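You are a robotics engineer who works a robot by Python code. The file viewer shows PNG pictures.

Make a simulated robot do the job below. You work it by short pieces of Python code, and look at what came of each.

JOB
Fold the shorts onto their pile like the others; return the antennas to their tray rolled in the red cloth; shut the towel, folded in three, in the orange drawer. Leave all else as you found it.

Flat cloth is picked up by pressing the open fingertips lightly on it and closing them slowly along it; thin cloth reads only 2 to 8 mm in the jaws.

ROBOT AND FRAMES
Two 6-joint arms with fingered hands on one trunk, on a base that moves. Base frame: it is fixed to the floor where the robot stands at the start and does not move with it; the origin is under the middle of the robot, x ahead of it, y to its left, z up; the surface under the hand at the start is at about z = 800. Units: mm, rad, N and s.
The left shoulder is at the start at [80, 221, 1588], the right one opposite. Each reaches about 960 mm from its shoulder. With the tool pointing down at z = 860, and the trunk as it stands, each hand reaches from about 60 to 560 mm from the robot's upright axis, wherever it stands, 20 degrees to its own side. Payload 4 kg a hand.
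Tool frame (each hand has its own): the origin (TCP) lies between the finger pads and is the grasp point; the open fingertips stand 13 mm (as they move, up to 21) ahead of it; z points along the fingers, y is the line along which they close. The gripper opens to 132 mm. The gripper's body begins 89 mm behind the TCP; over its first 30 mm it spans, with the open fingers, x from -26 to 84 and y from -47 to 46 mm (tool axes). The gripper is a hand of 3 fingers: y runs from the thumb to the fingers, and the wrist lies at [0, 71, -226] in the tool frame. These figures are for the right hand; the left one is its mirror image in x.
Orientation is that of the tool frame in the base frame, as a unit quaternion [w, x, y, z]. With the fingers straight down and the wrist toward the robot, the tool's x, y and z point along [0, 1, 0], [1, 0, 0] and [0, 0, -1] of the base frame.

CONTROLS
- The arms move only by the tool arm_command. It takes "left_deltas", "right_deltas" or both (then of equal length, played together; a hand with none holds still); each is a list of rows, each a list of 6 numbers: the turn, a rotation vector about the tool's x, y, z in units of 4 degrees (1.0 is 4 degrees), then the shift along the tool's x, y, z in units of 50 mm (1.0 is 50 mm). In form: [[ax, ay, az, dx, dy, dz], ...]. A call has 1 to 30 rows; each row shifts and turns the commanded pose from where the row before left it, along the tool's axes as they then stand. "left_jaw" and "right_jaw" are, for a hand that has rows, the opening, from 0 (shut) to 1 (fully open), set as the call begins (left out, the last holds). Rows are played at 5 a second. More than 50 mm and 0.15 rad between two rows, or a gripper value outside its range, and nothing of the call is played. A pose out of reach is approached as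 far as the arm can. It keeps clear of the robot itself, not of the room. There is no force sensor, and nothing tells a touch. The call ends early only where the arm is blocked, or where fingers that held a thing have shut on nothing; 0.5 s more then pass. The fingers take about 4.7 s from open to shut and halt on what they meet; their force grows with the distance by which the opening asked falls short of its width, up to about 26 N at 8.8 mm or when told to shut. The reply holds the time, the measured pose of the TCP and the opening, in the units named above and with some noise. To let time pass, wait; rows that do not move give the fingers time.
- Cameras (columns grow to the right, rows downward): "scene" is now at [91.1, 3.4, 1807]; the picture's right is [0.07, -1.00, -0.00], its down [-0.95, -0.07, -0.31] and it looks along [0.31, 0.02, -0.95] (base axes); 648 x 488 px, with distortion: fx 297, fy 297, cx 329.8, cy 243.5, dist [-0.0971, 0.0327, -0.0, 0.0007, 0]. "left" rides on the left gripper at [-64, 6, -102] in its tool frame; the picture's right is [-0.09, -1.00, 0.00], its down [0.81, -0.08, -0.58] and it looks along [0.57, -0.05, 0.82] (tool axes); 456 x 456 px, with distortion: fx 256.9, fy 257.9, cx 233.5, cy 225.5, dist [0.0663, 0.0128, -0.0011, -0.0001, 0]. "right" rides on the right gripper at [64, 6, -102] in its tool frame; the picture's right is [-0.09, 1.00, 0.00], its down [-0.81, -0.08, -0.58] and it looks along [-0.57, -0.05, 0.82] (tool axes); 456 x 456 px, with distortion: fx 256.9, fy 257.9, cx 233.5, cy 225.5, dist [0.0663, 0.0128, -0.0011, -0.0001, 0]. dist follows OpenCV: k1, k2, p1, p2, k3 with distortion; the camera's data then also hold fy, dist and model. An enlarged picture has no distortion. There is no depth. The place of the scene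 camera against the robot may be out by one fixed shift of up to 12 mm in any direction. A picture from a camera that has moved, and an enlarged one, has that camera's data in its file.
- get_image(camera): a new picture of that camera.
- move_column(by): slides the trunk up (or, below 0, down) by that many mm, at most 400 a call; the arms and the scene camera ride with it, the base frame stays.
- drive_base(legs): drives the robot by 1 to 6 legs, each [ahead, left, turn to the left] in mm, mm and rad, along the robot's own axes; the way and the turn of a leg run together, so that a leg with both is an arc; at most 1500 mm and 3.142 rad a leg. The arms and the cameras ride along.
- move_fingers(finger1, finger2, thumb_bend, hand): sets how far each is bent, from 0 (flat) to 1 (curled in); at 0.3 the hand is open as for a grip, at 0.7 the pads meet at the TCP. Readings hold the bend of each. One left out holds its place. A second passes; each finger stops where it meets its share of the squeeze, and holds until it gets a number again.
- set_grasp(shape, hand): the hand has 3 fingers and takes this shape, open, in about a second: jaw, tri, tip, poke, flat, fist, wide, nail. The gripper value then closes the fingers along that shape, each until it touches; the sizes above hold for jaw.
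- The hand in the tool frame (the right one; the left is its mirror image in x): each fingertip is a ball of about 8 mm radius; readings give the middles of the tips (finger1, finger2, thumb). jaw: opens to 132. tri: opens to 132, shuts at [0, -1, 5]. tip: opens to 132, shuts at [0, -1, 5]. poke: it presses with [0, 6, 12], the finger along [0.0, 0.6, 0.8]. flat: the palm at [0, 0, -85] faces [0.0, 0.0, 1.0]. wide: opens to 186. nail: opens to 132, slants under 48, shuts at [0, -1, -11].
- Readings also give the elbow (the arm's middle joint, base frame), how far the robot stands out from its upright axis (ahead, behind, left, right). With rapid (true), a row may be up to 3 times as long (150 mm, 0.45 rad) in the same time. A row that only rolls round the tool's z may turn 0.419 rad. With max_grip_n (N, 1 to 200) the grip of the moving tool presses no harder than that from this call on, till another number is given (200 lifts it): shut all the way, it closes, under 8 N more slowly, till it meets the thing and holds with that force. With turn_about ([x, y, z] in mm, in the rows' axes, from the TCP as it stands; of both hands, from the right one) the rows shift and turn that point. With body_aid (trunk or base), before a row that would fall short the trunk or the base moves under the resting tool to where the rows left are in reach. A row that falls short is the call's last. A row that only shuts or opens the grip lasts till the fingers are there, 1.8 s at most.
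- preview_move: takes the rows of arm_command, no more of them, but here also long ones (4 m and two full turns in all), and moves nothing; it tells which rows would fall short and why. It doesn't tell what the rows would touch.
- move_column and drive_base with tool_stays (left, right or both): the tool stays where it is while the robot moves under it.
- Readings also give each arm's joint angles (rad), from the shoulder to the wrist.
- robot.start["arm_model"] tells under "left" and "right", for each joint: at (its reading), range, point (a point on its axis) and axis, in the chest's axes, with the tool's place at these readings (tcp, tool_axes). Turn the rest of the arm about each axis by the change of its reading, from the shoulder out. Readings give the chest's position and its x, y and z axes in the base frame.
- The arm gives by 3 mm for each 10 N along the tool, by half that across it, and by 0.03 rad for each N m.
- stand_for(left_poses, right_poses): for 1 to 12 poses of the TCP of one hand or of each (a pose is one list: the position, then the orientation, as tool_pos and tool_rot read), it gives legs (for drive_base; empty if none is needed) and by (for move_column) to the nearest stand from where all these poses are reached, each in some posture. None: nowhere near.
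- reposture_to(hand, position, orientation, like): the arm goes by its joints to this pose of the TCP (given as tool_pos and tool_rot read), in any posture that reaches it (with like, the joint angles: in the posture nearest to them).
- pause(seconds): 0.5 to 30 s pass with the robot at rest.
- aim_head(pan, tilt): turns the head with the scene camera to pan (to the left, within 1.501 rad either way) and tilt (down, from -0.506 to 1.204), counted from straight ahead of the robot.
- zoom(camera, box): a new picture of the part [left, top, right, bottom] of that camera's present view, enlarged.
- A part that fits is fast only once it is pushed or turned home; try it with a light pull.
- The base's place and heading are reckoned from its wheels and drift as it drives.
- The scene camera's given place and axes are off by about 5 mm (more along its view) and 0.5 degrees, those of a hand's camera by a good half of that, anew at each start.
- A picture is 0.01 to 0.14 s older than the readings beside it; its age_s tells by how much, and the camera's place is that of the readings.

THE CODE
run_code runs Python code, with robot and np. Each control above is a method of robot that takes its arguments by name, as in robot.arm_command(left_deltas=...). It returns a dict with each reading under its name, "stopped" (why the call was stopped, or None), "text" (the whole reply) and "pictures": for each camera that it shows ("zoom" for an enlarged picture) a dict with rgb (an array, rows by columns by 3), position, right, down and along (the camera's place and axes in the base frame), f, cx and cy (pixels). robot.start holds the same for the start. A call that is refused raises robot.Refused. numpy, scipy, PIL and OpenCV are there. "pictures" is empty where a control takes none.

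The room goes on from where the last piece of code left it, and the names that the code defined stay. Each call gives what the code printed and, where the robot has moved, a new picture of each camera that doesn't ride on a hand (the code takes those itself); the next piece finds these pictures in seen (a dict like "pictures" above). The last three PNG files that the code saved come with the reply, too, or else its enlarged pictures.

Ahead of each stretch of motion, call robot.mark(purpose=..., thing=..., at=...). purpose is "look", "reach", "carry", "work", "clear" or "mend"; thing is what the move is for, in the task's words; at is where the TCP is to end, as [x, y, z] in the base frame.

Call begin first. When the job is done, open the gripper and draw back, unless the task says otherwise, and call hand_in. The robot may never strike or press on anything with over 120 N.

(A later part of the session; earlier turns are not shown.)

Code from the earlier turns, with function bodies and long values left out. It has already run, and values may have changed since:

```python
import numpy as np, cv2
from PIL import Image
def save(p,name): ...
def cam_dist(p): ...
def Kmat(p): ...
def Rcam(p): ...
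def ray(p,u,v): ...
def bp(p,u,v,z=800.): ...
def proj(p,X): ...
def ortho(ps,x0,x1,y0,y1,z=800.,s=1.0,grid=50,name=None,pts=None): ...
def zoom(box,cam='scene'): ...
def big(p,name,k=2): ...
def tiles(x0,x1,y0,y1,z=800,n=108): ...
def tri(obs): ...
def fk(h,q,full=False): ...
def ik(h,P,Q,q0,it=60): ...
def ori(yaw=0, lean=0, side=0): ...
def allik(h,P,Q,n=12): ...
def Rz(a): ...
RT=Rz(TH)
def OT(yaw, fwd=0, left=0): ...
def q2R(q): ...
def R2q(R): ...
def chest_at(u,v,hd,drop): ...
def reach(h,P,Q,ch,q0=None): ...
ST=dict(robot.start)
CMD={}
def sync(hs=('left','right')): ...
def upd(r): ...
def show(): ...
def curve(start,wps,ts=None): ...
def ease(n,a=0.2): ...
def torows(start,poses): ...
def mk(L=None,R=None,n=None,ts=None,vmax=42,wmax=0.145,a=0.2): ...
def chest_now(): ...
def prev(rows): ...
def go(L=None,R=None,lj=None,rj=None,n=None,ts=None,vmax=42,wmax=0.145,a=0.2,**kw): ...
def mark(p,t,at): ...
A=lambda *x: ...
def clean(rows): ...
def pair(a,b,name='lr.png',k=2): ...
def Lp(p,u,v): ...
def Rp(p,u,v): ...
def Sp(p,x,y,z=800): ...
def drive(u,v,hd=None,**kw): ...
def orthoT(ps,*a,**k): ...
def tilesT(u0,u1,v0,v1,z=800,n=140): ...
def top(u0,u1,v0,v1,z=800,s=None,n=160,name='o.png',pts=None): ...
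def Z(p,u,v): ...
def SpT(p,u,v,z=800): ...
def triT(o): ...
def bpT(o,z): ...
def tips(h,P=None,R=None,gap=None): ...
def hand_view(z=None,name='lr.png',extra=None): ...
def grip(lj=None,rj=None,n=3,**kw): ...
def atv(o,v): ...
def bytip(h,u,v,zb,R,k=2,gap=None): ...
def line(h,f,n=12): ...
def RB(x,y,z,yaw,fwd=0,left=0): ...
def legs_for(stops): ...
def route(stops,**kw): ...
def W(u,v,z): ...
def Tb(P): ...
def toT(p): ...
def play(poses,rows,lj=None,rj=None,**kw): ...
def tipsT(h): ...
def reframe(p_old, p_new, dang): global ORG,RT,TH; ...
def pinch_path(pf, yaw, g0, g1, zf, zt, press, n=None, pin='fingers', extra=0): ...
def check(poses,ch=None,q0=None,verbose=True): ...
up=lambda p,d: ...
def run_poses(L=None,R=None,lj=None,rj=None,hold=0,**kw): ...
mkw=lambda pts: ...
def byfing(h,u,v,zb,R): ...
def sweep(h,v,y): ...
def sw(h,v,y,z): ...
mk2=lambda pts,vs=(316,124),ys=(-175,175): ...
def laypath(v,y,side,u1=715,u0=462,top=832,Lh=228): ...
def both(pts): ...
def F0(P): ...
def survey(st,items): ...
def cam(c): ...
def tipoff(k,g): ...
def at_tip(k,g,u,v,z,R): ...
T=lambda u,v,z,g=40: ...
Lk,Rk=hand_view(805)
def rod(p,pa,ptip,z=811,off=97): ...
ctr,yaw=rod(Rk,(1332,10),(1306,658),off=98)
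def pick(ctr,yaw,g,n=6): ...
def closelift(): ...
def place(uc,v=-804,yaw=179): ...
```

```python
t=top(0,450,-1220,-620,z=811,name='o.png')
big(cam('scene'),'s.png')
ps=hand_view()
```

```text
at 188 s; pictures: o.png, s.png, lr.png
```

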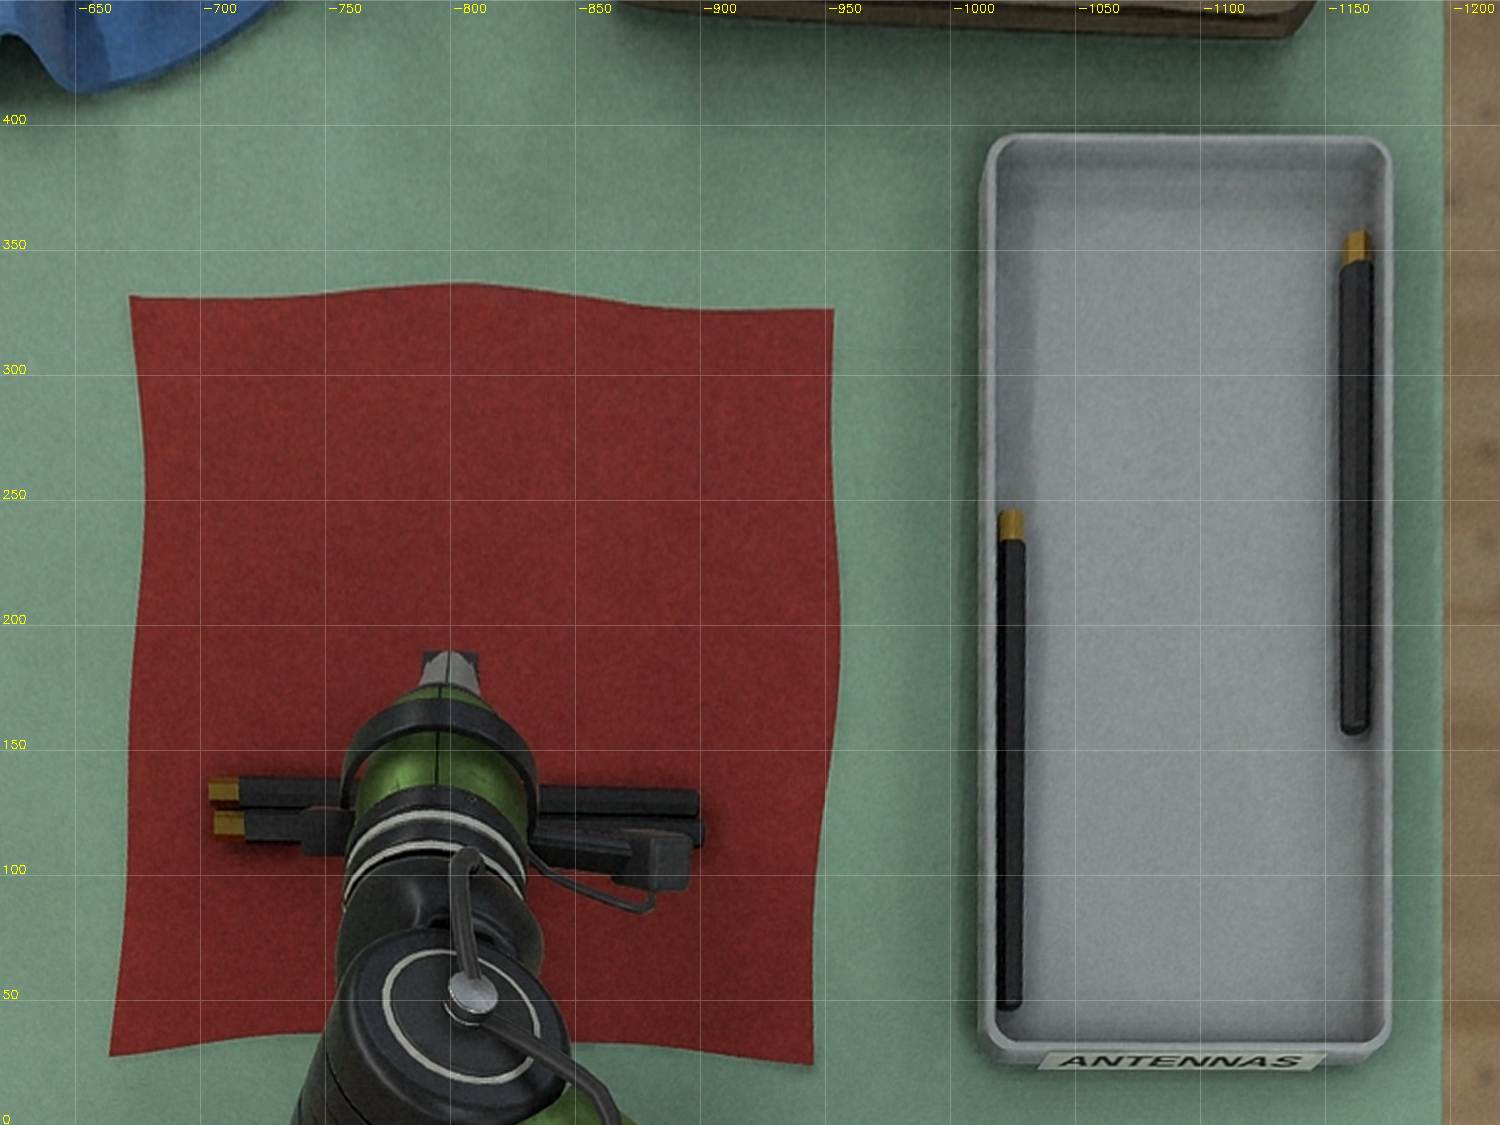

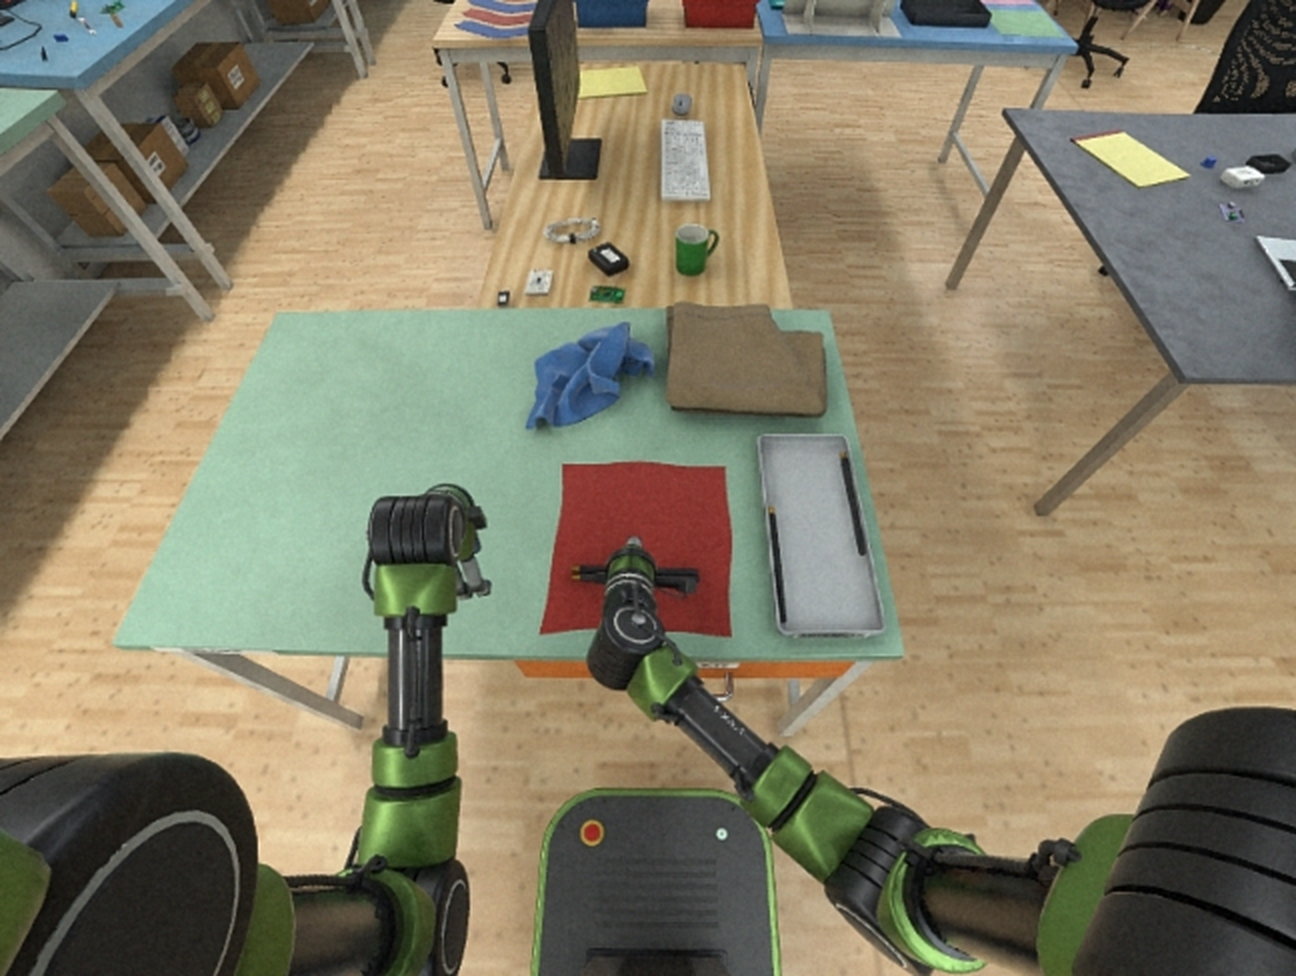

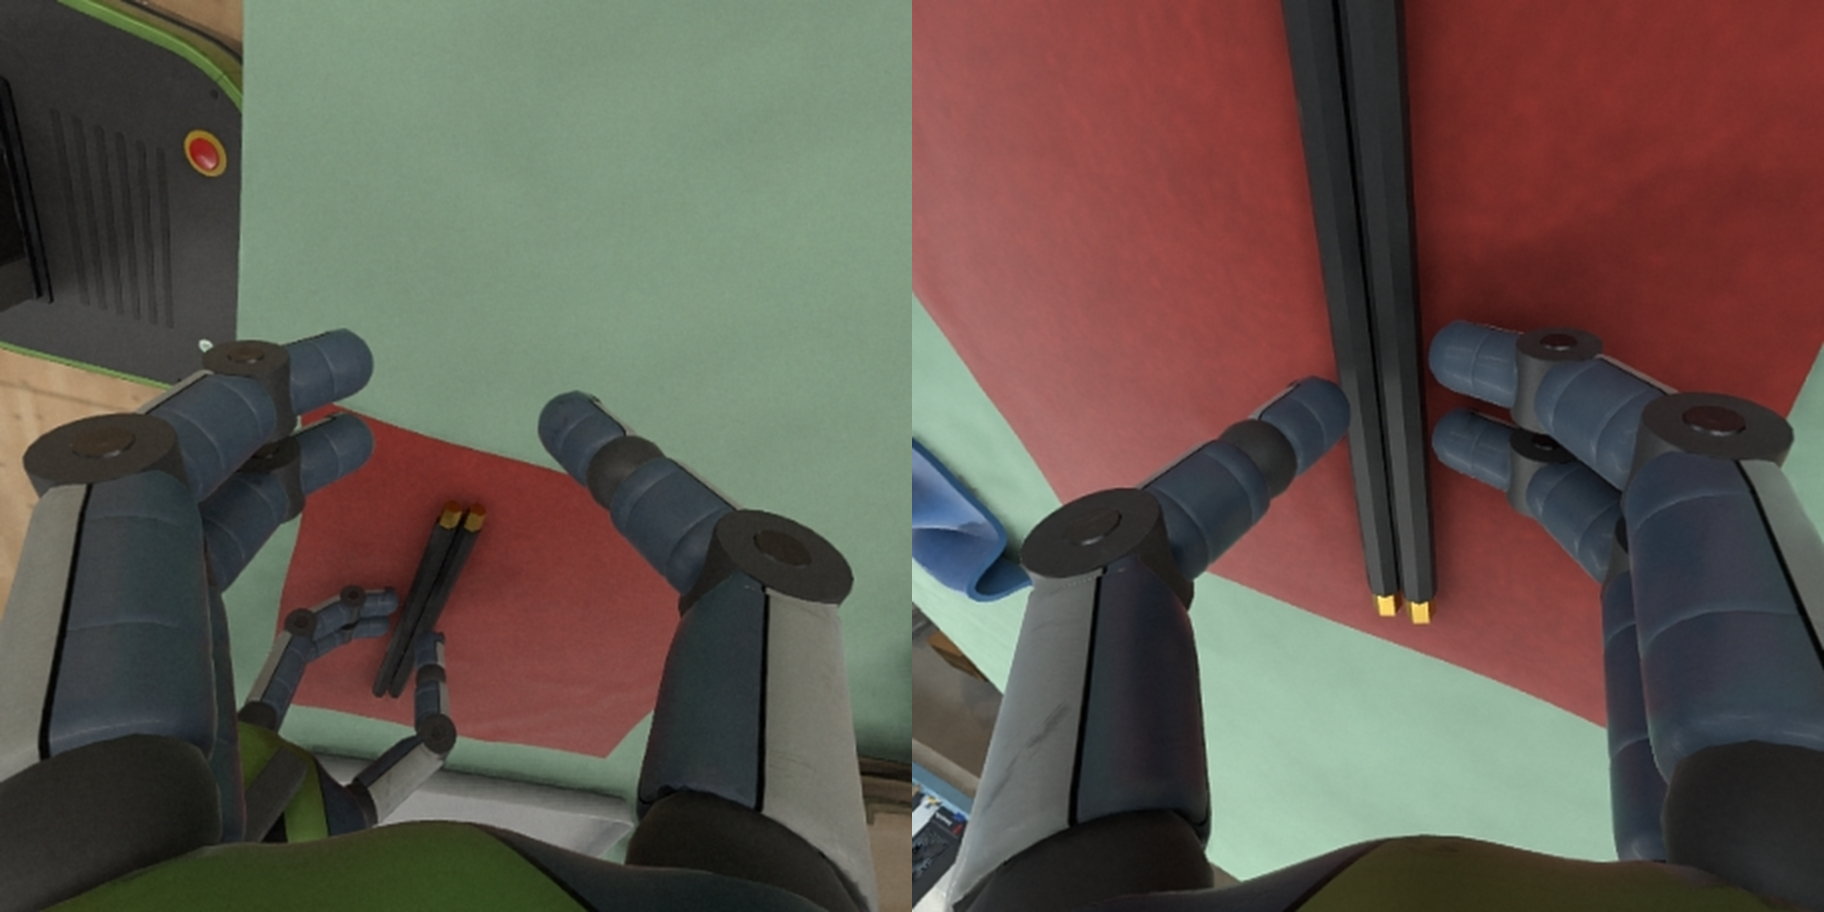

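```python
mark('reach','antennas in the tray',W(200,-1092.5,828))
Rw=[(W(112,-812,862),OT(176,22)),(W(160,-960,895),OT(130,8)),(W(198,-1085,872),OT(93,0)),(W(200,-1092.5,846),OT(90,0))]
poses,rows=mk(None,Rw,wmax=.12,ts=[.14,.5,.85,1],a=.15); check(poses)
if clean(rows):
    play(poses,rows,rj=120,max_grip_n=200)
    print(tipsT('right'))
    ps=hand_view(817)
```

```text
right n 22 maxerr 0.1 bad [] margins [1.05 1.07 0.73 1.84 0.26 0.96] step 0.10 min|j6| 0.92 joint-table 208 end [-0.08  0.29  0.    1.4  -0.7  -1.71 -1.59]
right at [  199.7 -1093.5   845.5] err [-0.3 -1.  -0.5] rot 0.003 gap 120.1
[[  187.  -1025.5   839.8]
 [  211.6 -1025.7   839.6]
 [  200.4 -1162.9   841.5]]
at 193 s; pictures: scene, lr.png
```

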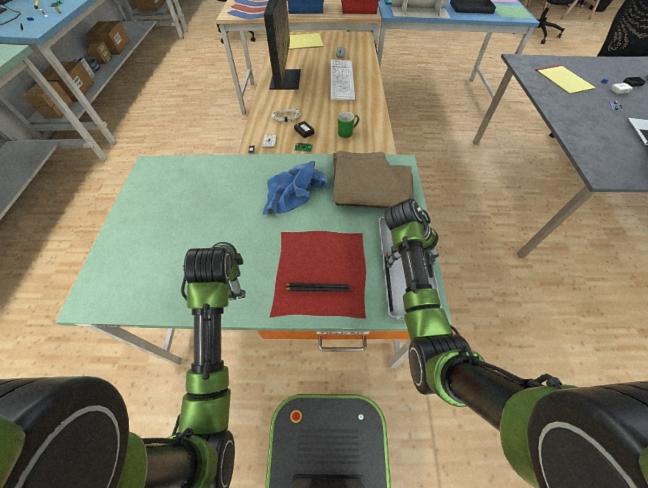

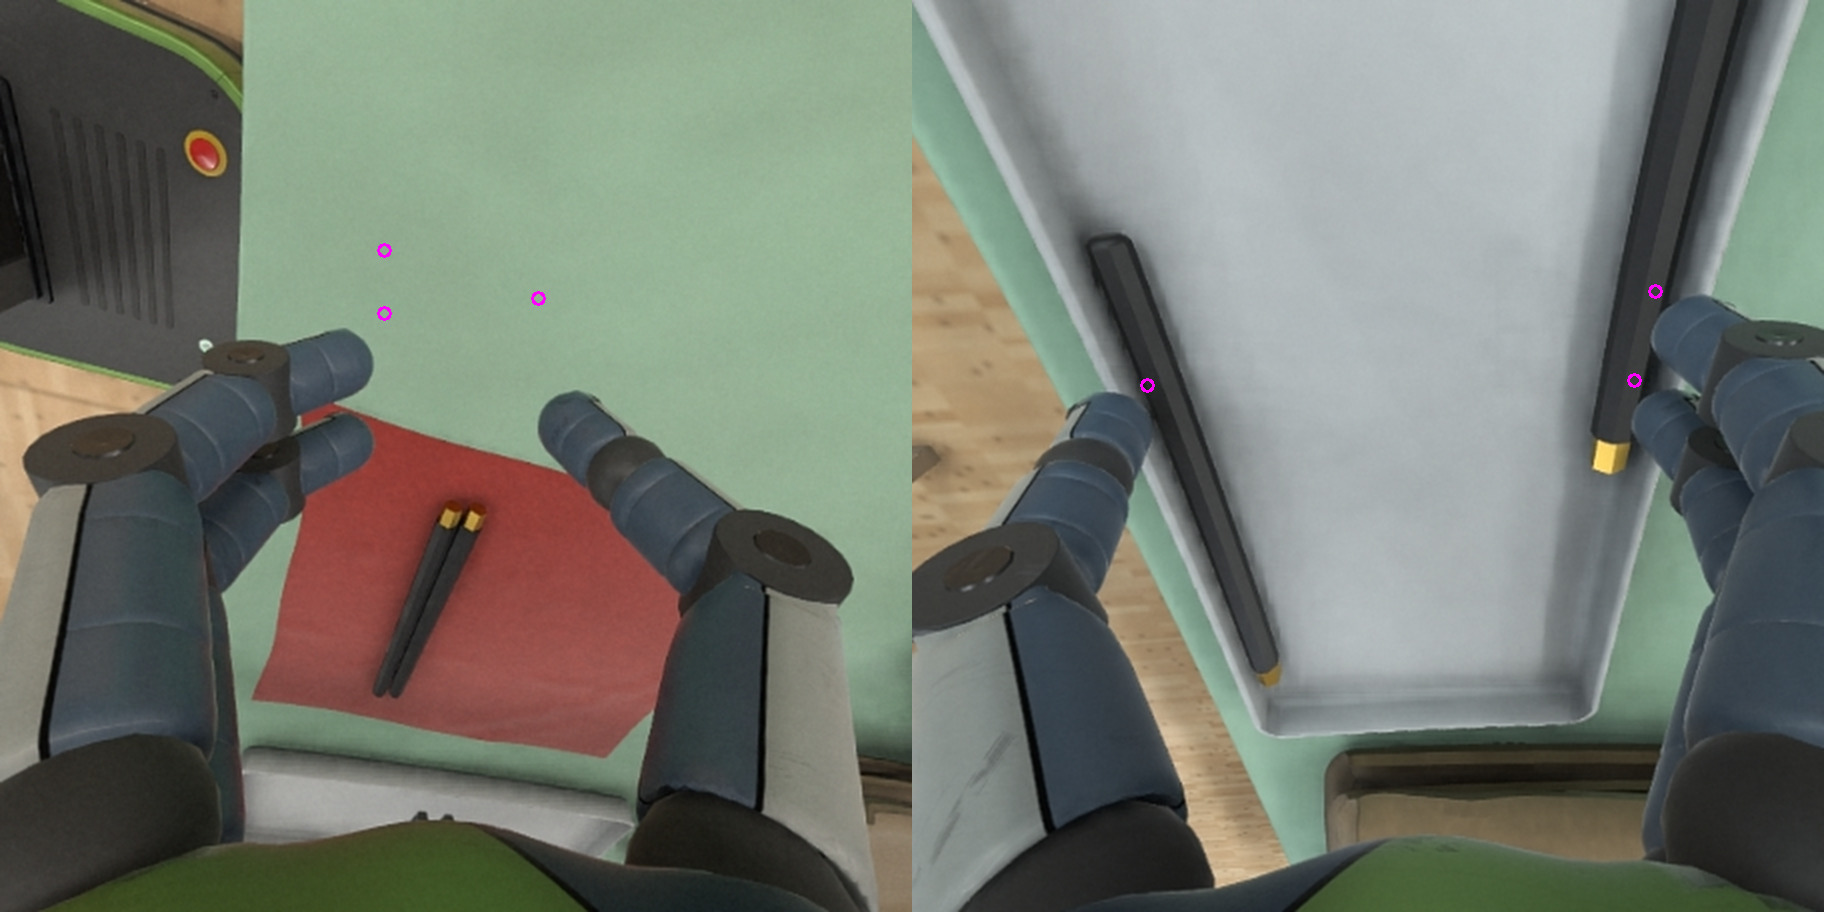

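```python
p=ps[1]
for nm,pt,z in [('A4 l',(1141,385),811),('A4 r',(1184,385),811),('A4 end',(1110,243),812),('rimR in',(1098,350),822),('A1 l',(1621,291),811),('A1 r',(1674,291),811),('A1 l',(1603,381),811),('rimL in',(1730,190),822),('rimL in',(1785,30),822)]:
    print(nm,bpT(Rp(p,*pt),z))
im=cv2.resize(np.ascontiguousarray(p['rgb']),None,fx=4,fy=4,interpolation=cv2.INTER_LANCZOS4)
for v,z,c in[(-1162,817,(255,0,255)),(-1024,817,(255,0,255)),(-1169,822,(255,255,0)),(-1016,822,(255,255,0))]:
    for u in range(130,300,10):
        q=proj(p,W(u,v,z))[0]; cv2.circle(im,(int(q[0]*4+1.5),int(q[1]*4+1.5)),3,c,-1)
Image.fromarray(im[:1300]).save('a.png')
```

```text
A4 l [  203.  -1167.9   811. ]
A4 r [  204.1 -1155.5   811. ]
A4 end [  164.  -1160.3   812. ]
rimR in [  187.  -1168.9   822. ]
A1 l [  187.9 -1031.4   811. ]
A1 r [  189.5 -1017.9   811. ]
A1 l [  214.3 -1031.7   811. ]
rimL in [  164.7 -1017.8   822. ]
rimL in [  139.9 -1017.1   822. ]
at 193 s; pictures: a.png
```

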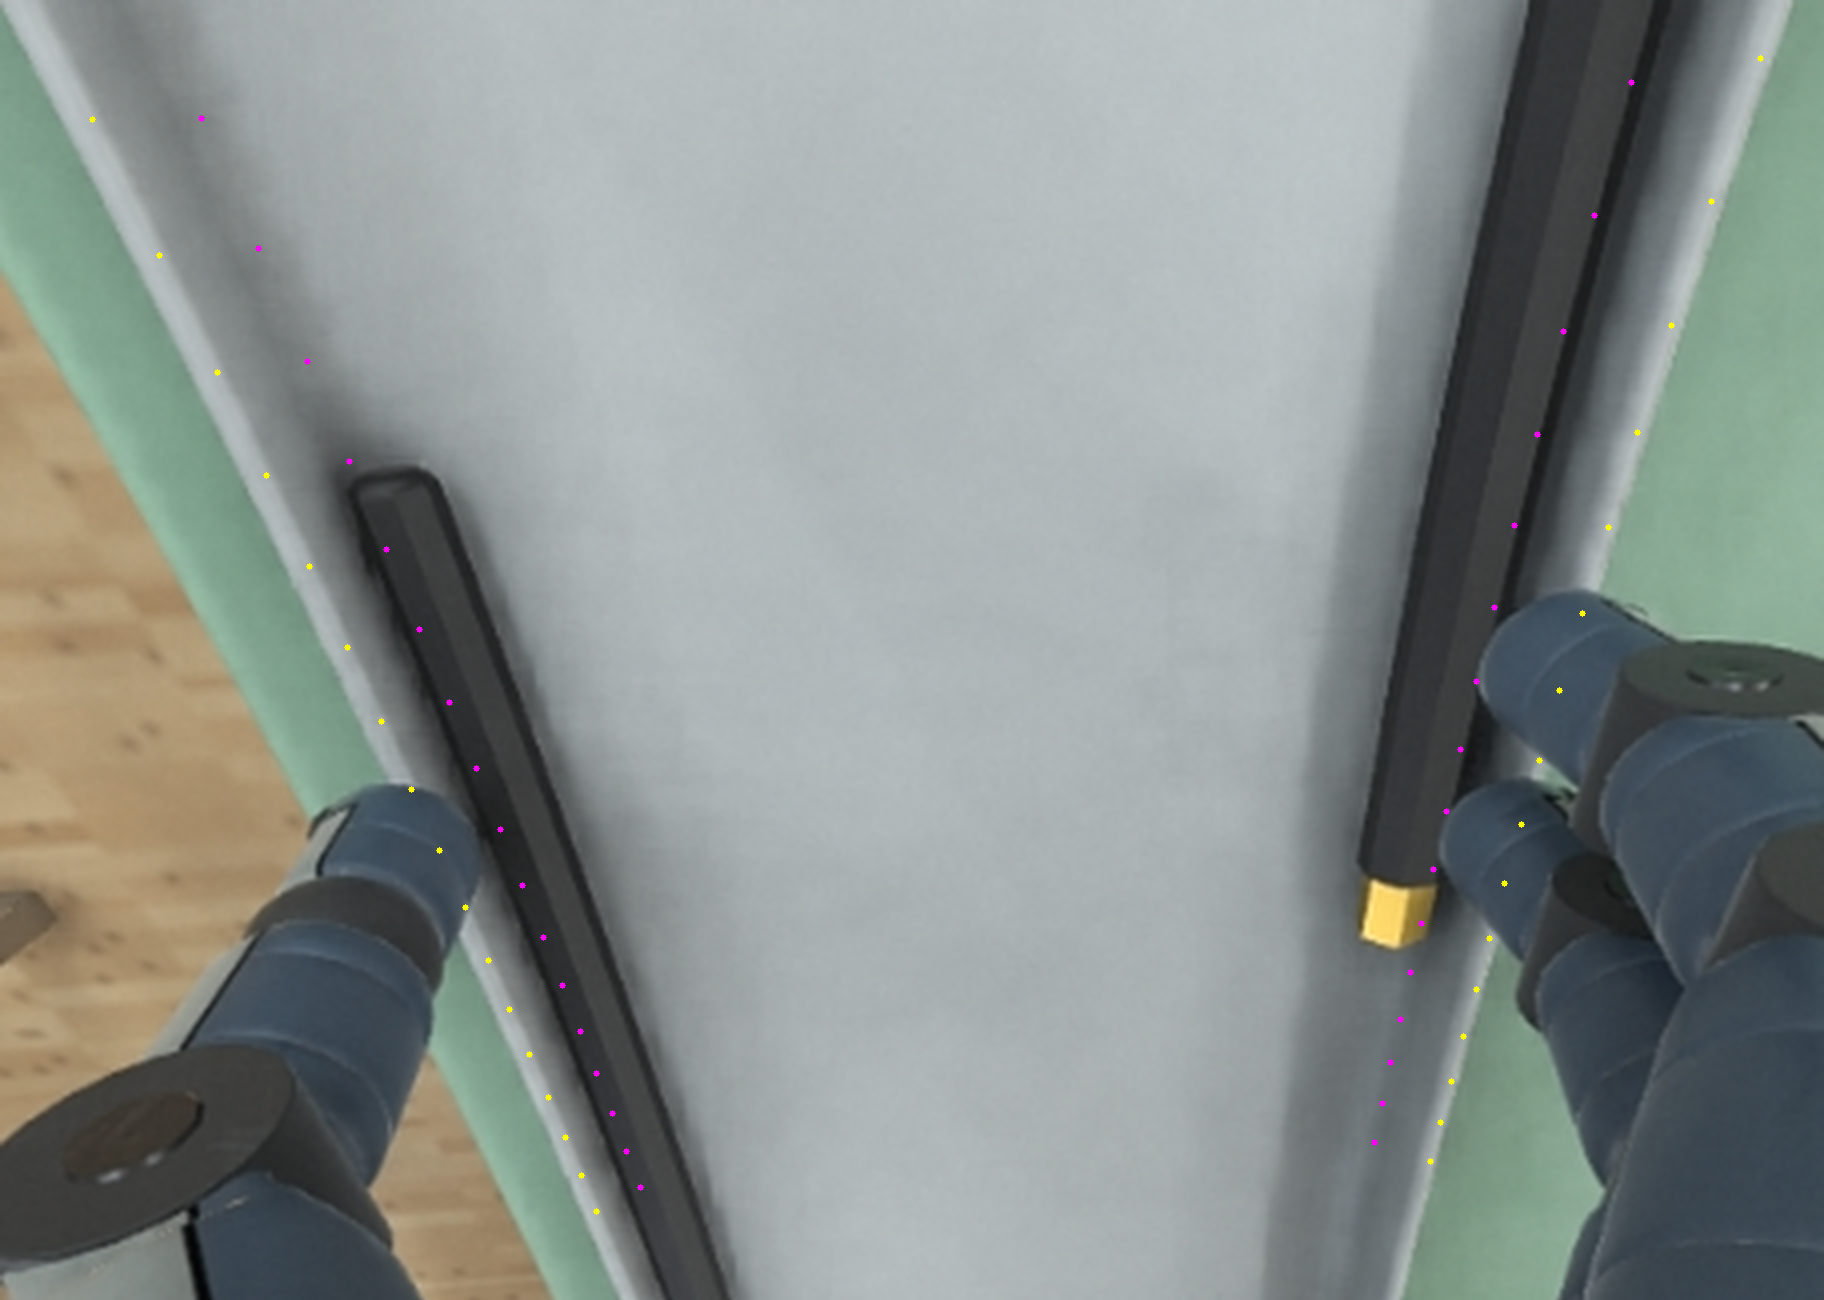

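```python
mark('work','antennas: roll them off the tray walls',W(200,-1092.5,827))
R9=RT@ori(90,0.7)
go(None,[(W(200,-1092.3,828.0),R9)],rj=117,n=4)
print(tipsT('right'))
p0=CMD['right']
run_poses(None,[up(p0,d) for d in(0,-.2,-.5,-.9,-1.3,-1.7,-1.7,2,8)],rj=74)
print(tipsT('right'))
ps=hand_view(817)
```

```text
right at [  199.7 -1093.    828.3] err [-0.3 -0.7  0.3] rot 0.005 gap 115.9
[[  187.9 -1027.8   824.2]
 [  212.1 -1026.8   823.8]
 [  199.2 -1159.9   823.7]]
right at [  199.1 -1093.    834.8] err [-0.9 -0.7 -1.2] rot 0.005 gap 74.2
[[  187.  -1048.    830.6]
 [  210.3 -1048.2   829.5]
 [  199.7 -1138.2   830.7]]
at 197 s; pictures: scene, lr.png
```

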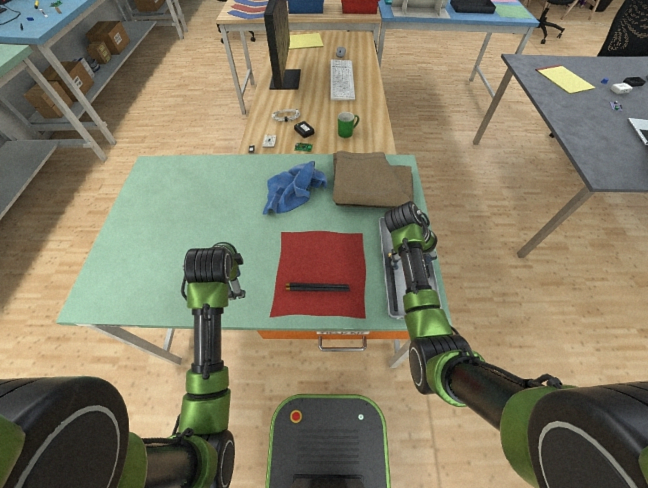

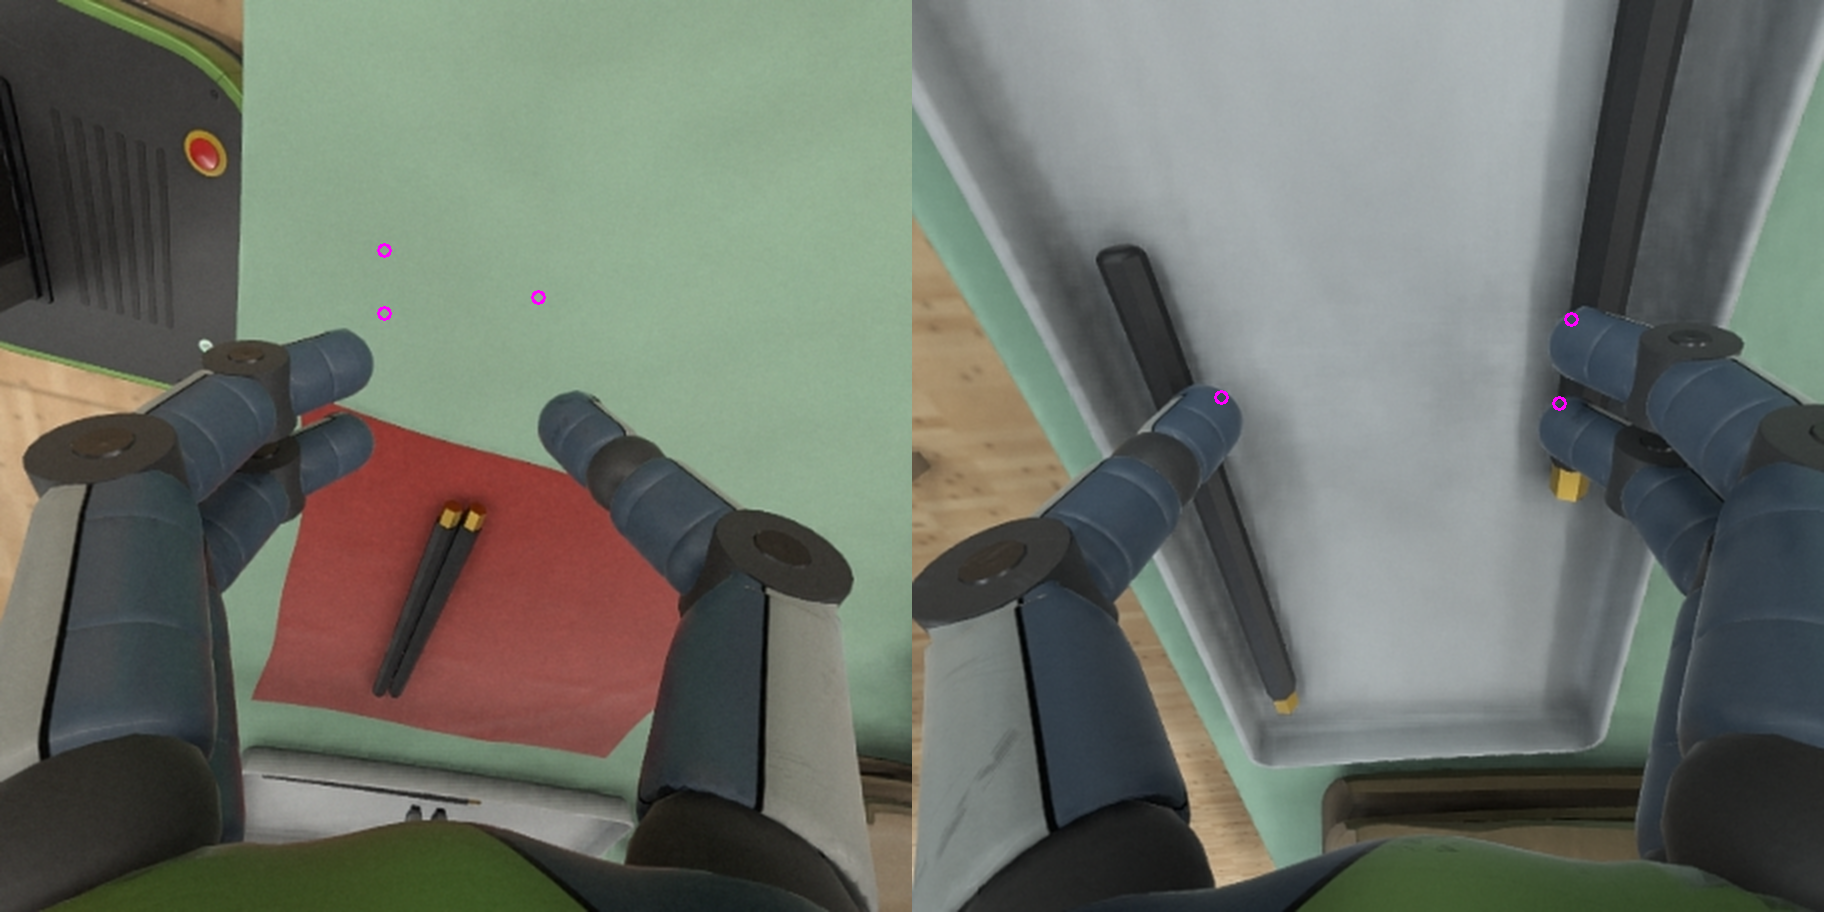

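```python
p=ps[1]
for nm,pt,z in [('A4 l',(1137,360),811),('A4 r',(1187,360),811),('A4 end',(1122,254),812),('A4 tip',(1287,710),812),('A1 l',(1582,230),811),('A1 r',(1642,230),811),('A1 l',(1617,10),811),('A1 r',(1691,10),811),('A1 tip',(1568,497),812),('rimL in',(1755,190),822),('rimR in',(1090,390),822)]:
    print(nm,bpT(Rp(p,*pt),z))
```

```text
A4 l [  189.7 -1159.3   811. ]
A4 r [  190.8 -1146.5   811. ]
A4 end [  163.5 -1152.3   812. ]
A4 tip [  361.1 -1152.7   812. ]
A1 l [  168.4 -1046.4   811. ]
A1 r [  170. -1033.   811.]
A1 l [  132.1 -1046.1   811. ]
A1 r [  134. -1033.   811.]
A1 tip [  248.  -1040.2   812. ]
rimL in [  162.5 -1018.1   822. ]
rimR in [  192.  -1167.7   822. ]
at 197 s; pictures: none, as the robot has not moved
```

```python
p0=(W(200,-1093.7,827.9),R9)
run_poses(None,[up(p0,d) for d in(8,8,8,8,7,5,2.5,0.3)],rj=113)
print(tipsT('right'))
run_poses(None,[up(p0,d) for d in(-.5,-.5,-.2,0,0,0,-.3,-.8,-1.3,-1.7,-1.7,2,8)],rj=50)
print(tipsT('right'))
ps=hand_view(817)
```

```text
right at [  199.6 -1094.5   828.1] err [-0.4 -0.8 -0.1] rot 0.005 gap 113.7
[[  187.8 -1030.8   823.6]
 [  211.7 -1030.6   822.5]
 [  199.4 -1159.9   822.9]]
right at [  199.2 -1094.1   834.7] err [-0.8 -0.4 -1.2] rot 0.005 gap 49.0
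[[  187.3 -1061.2   830.1]
 [  211.4 -1061.9   829.1]
 [  199.  -1127.8   830.4]]
at 203 s; pictures: scene, lr.png
```

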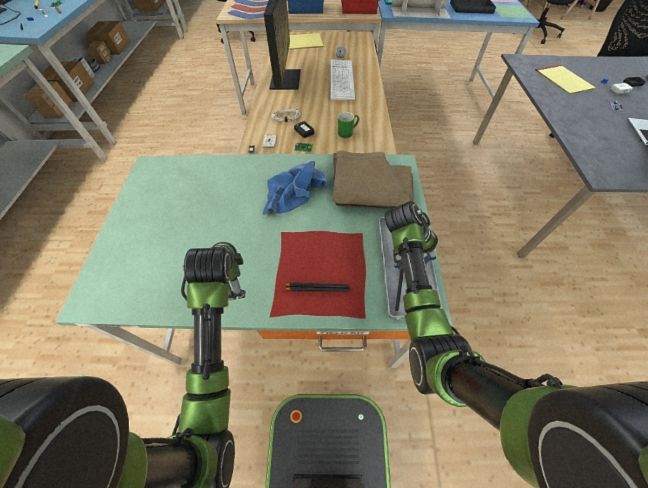

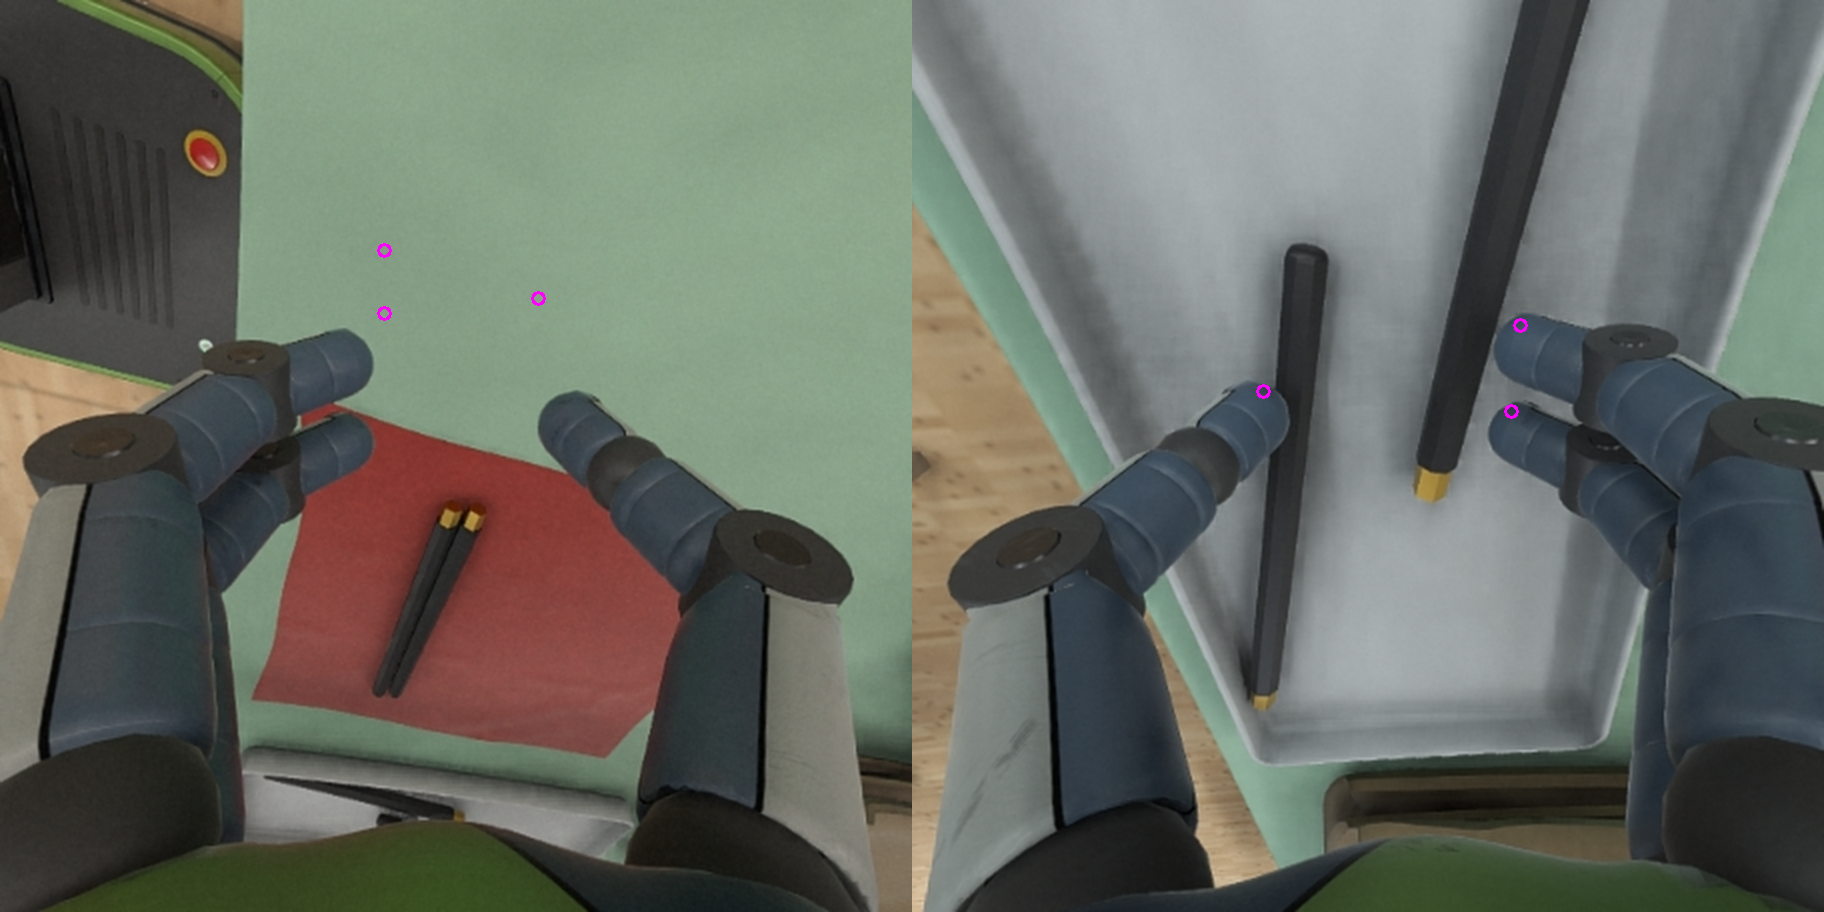

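```python
p=ps[1]
c1,y1=rod(p,(1553,10),(1430,498),off=98); c4,y4=rod(p,(1305,262),(1263,706),off=98)
print(c1,y1,c4,y4, bpT(Rp(p,1306,250),812))
```

```text
[  148.80114641 -1062.9007054    812.        ] 77.02754506083835 [  261.90690419 -1137.41818241   812.        ] 74.62588174538439 [  166.2 -1111.1   812. ]
at 203 s; pictures: none, as the robot has not moved
```

```python
mark('reach','antenna 3',W(c1[0],c1[1],817))
go(None,[(W(c1[0]+10,c1[1]-4,833),OT(y1+2)),(W(c1[0],c1[1]-.3,825),OT(y1)),(W(c1[0],c1[1]-.3,817.3),OT(y1))],rj=26,n=8,ts=[.55,.8,1])
print(tipsT('right').round(0).tolist())
closelift()
ps=hand_view()
```

```text
right at [  148.8 -1063.4   818.3] err [ 0.  -0.2  1. ] rot 0.004 gap 26.0
[[141.0, -1042.0, 813.0], [164.0, -1046.0, 813.0], [144.0, -1085.0, 815.0]]
right at [  148.8 -1064.3   817.7] err [ 0.  -1.1  0.1] rot 0.005 gap 10.1
right at [  148.1 -1063.8   846.4] err [-0.7 -0.6 -0.9] rot 0.005 gap 10.1
at 208 s; pictures: scene, lr.png
```

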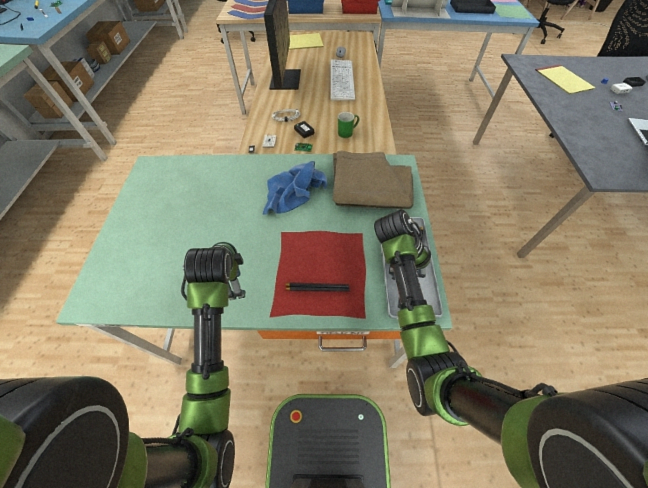

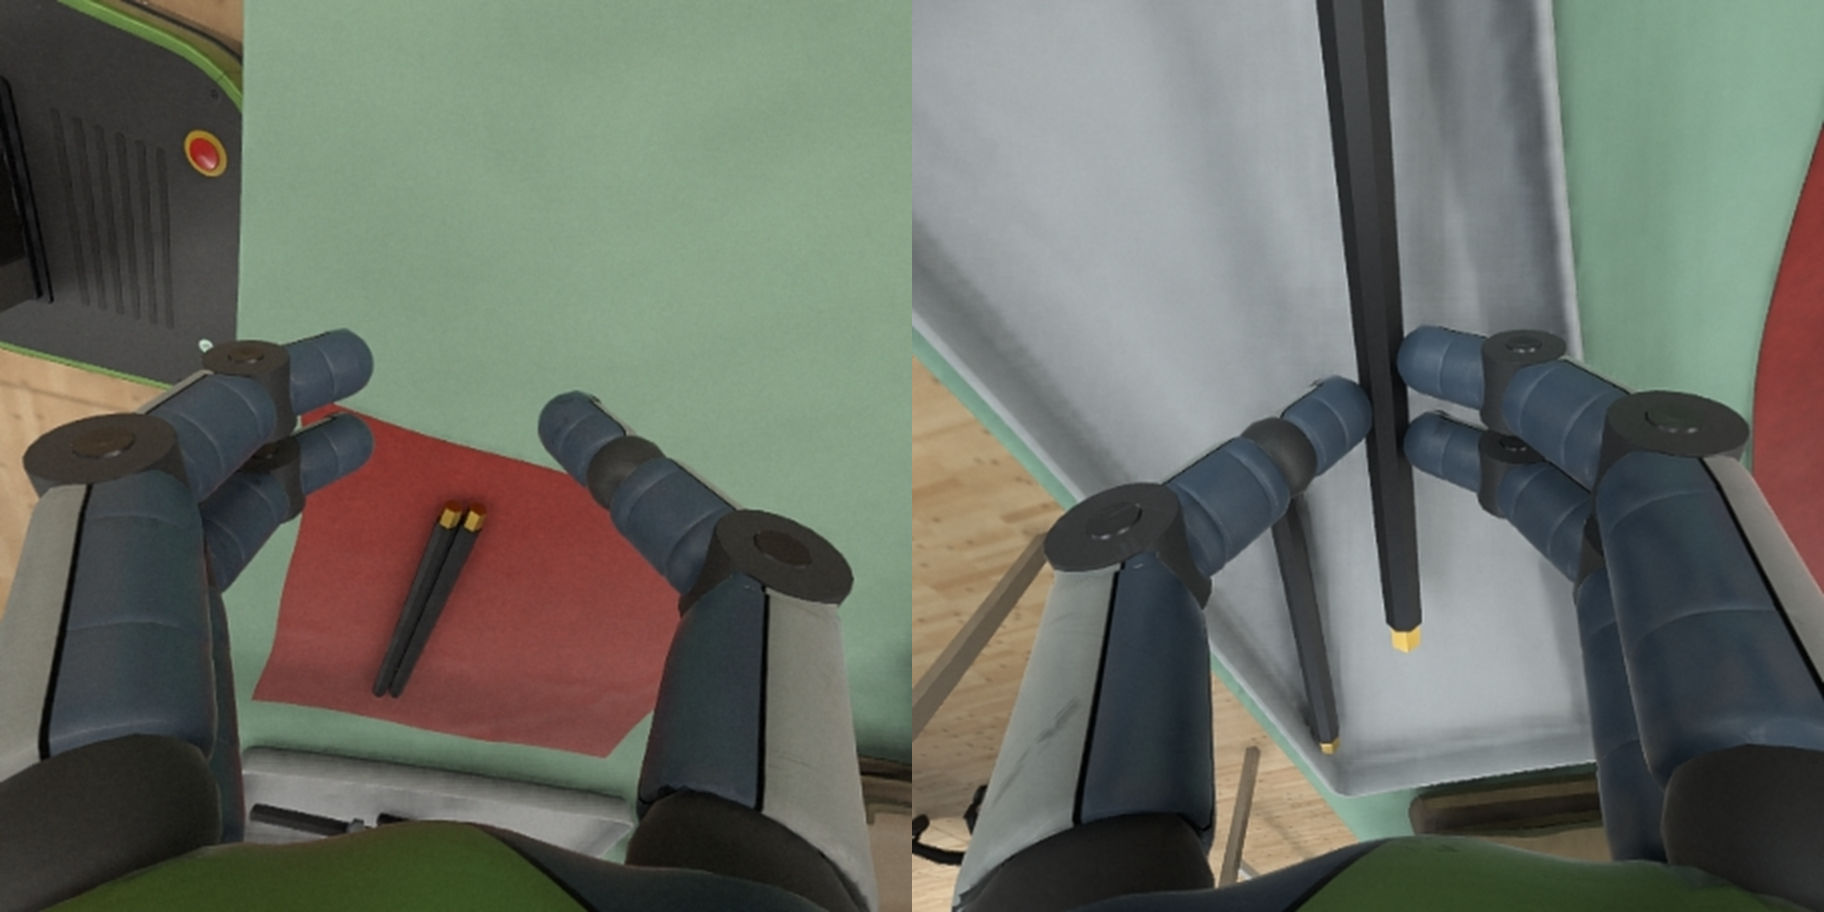

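```python
mark('carry','antenna 3 onto the red cloth',W(104,-804,823))
place(106.5)
ps=hand_view()
```

```text
right n 21 maxerr 0.1 bad [] margins [1.01 1.04 0.73 1.81 0.08 1.08] step 0.08 min|j6| 0.93 joint-table 204 end [-0.85 -0.1   0.    1.65 -1.06 -0.93 -1.87]
right at [ 102.7 -804.7  822.3] err [ 0.4 -0.7 -1.1] rot 0.003 gap 10.1
right at [ 102.2 -805.   822.6] err [-0.2 -1.  -2. ] rot 0.003 gap 20.4
at 215 s; pictures: scene, lr.png
```

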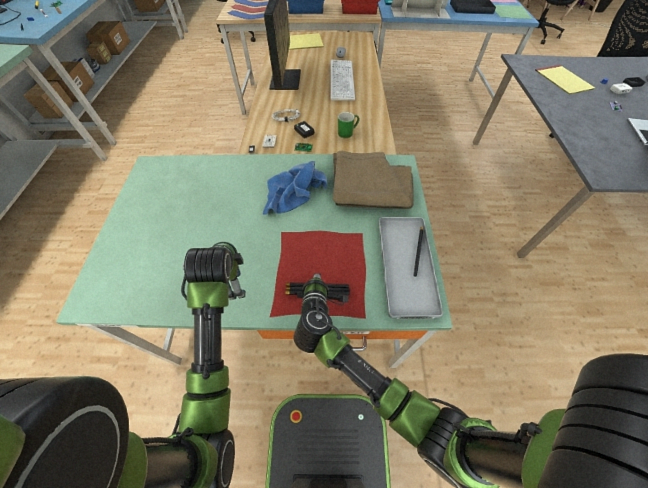

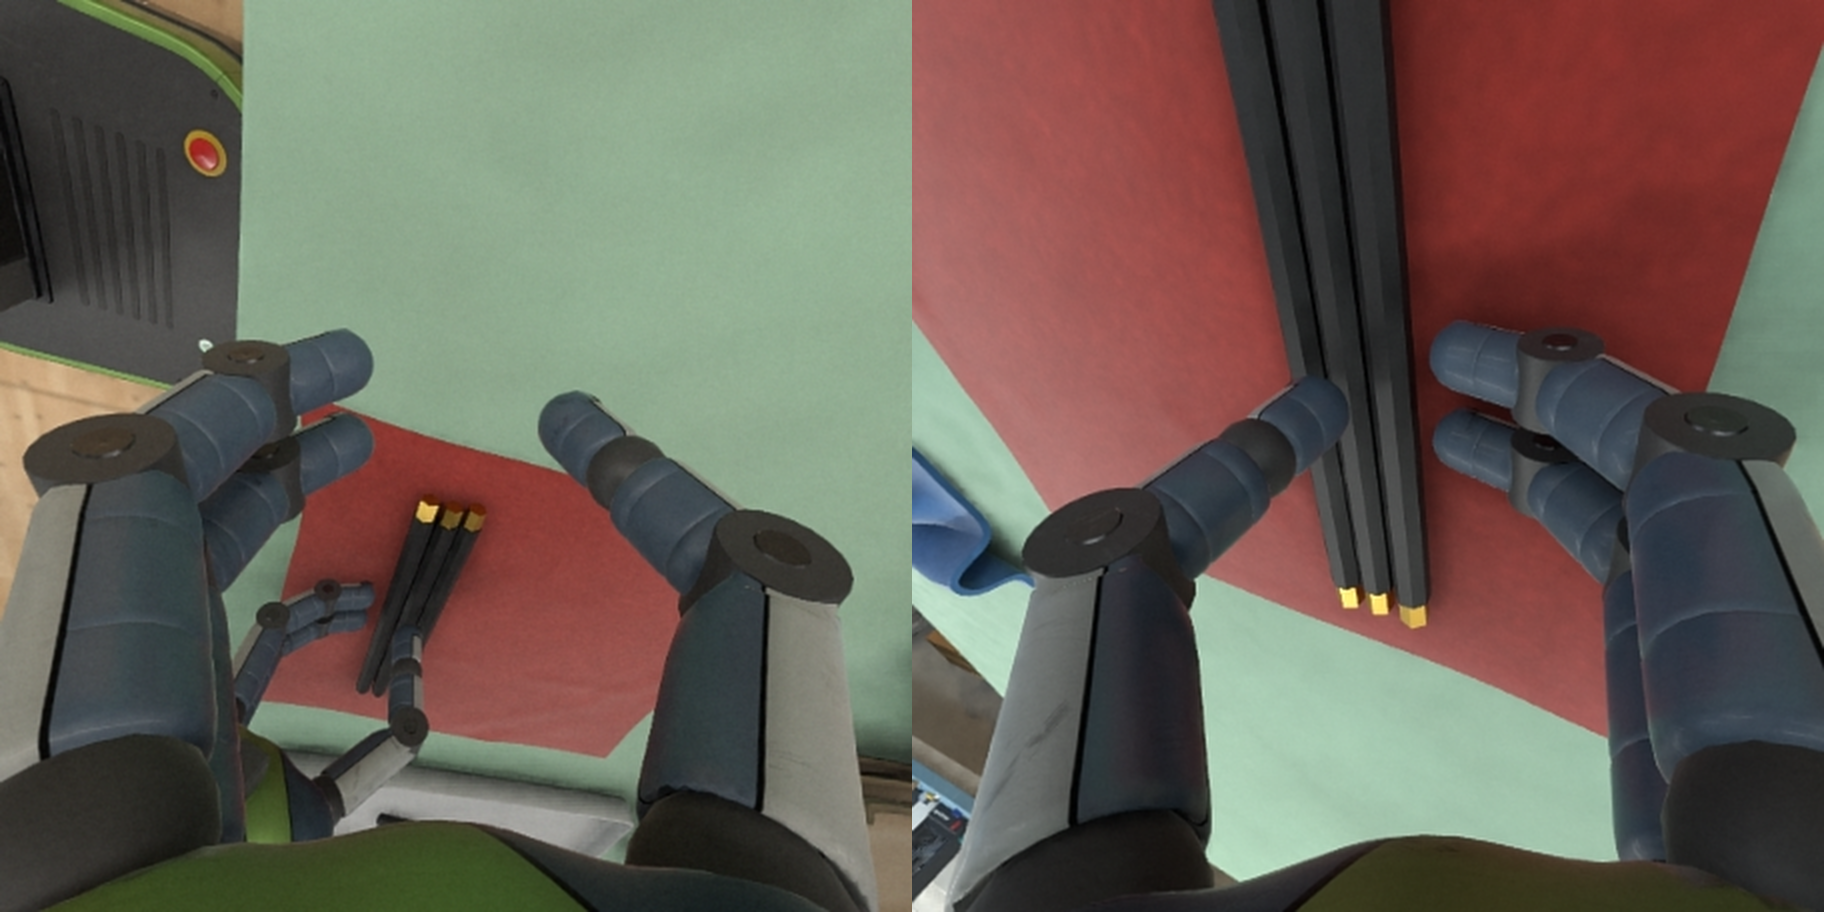

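```python
d4=A(np.cos(np.radians(y4-90)),np.sin(np.radians(y4-90)),0); n4=A(-d4[1],d4[0],0)
g4=c4-d4*20+n4*4.5
mark('reach','antenna 4',W(g4[0],g4[1],817))
Rw=[(W(98,-812,860),OT(176,22)),(W(170,-980,890),OT(120,8)),(W(g4[0]-3,g4[1]+8,858),OT(y4+3,0)),(W(g4[0],g4[1],834),OT(y4,0))]
poses,rows=mk(None,Rw,wmax=.135,ts=[.13,.52,.86,1],a=.15); check(poses)
if clean(rows):
    play(poses,rows,rj=25)
    print(tipsT('right'))
    ps=hand_view(813)
```

```text
right n 22 maxerr 0.1 bad [] margins [1.01 1.05 0.74 1.83 0.23 0.99] step 0.10 min|j6| 0.94 joint-table 211 end [-0.    0.48  0.    1.08 -0.68 -1.73 -1.35]
right at [  243.7 -1128.6   833.4] err [-0.1 -0.9 -0.6] rot 0.005 gap 24.1
[[  237.5 -1106.3   828.7]
 [  260.9 -1111.7   827.7]
 [  238.5 -1150.    828.8]]
at 220 s; pictures: scene, lr.png
```

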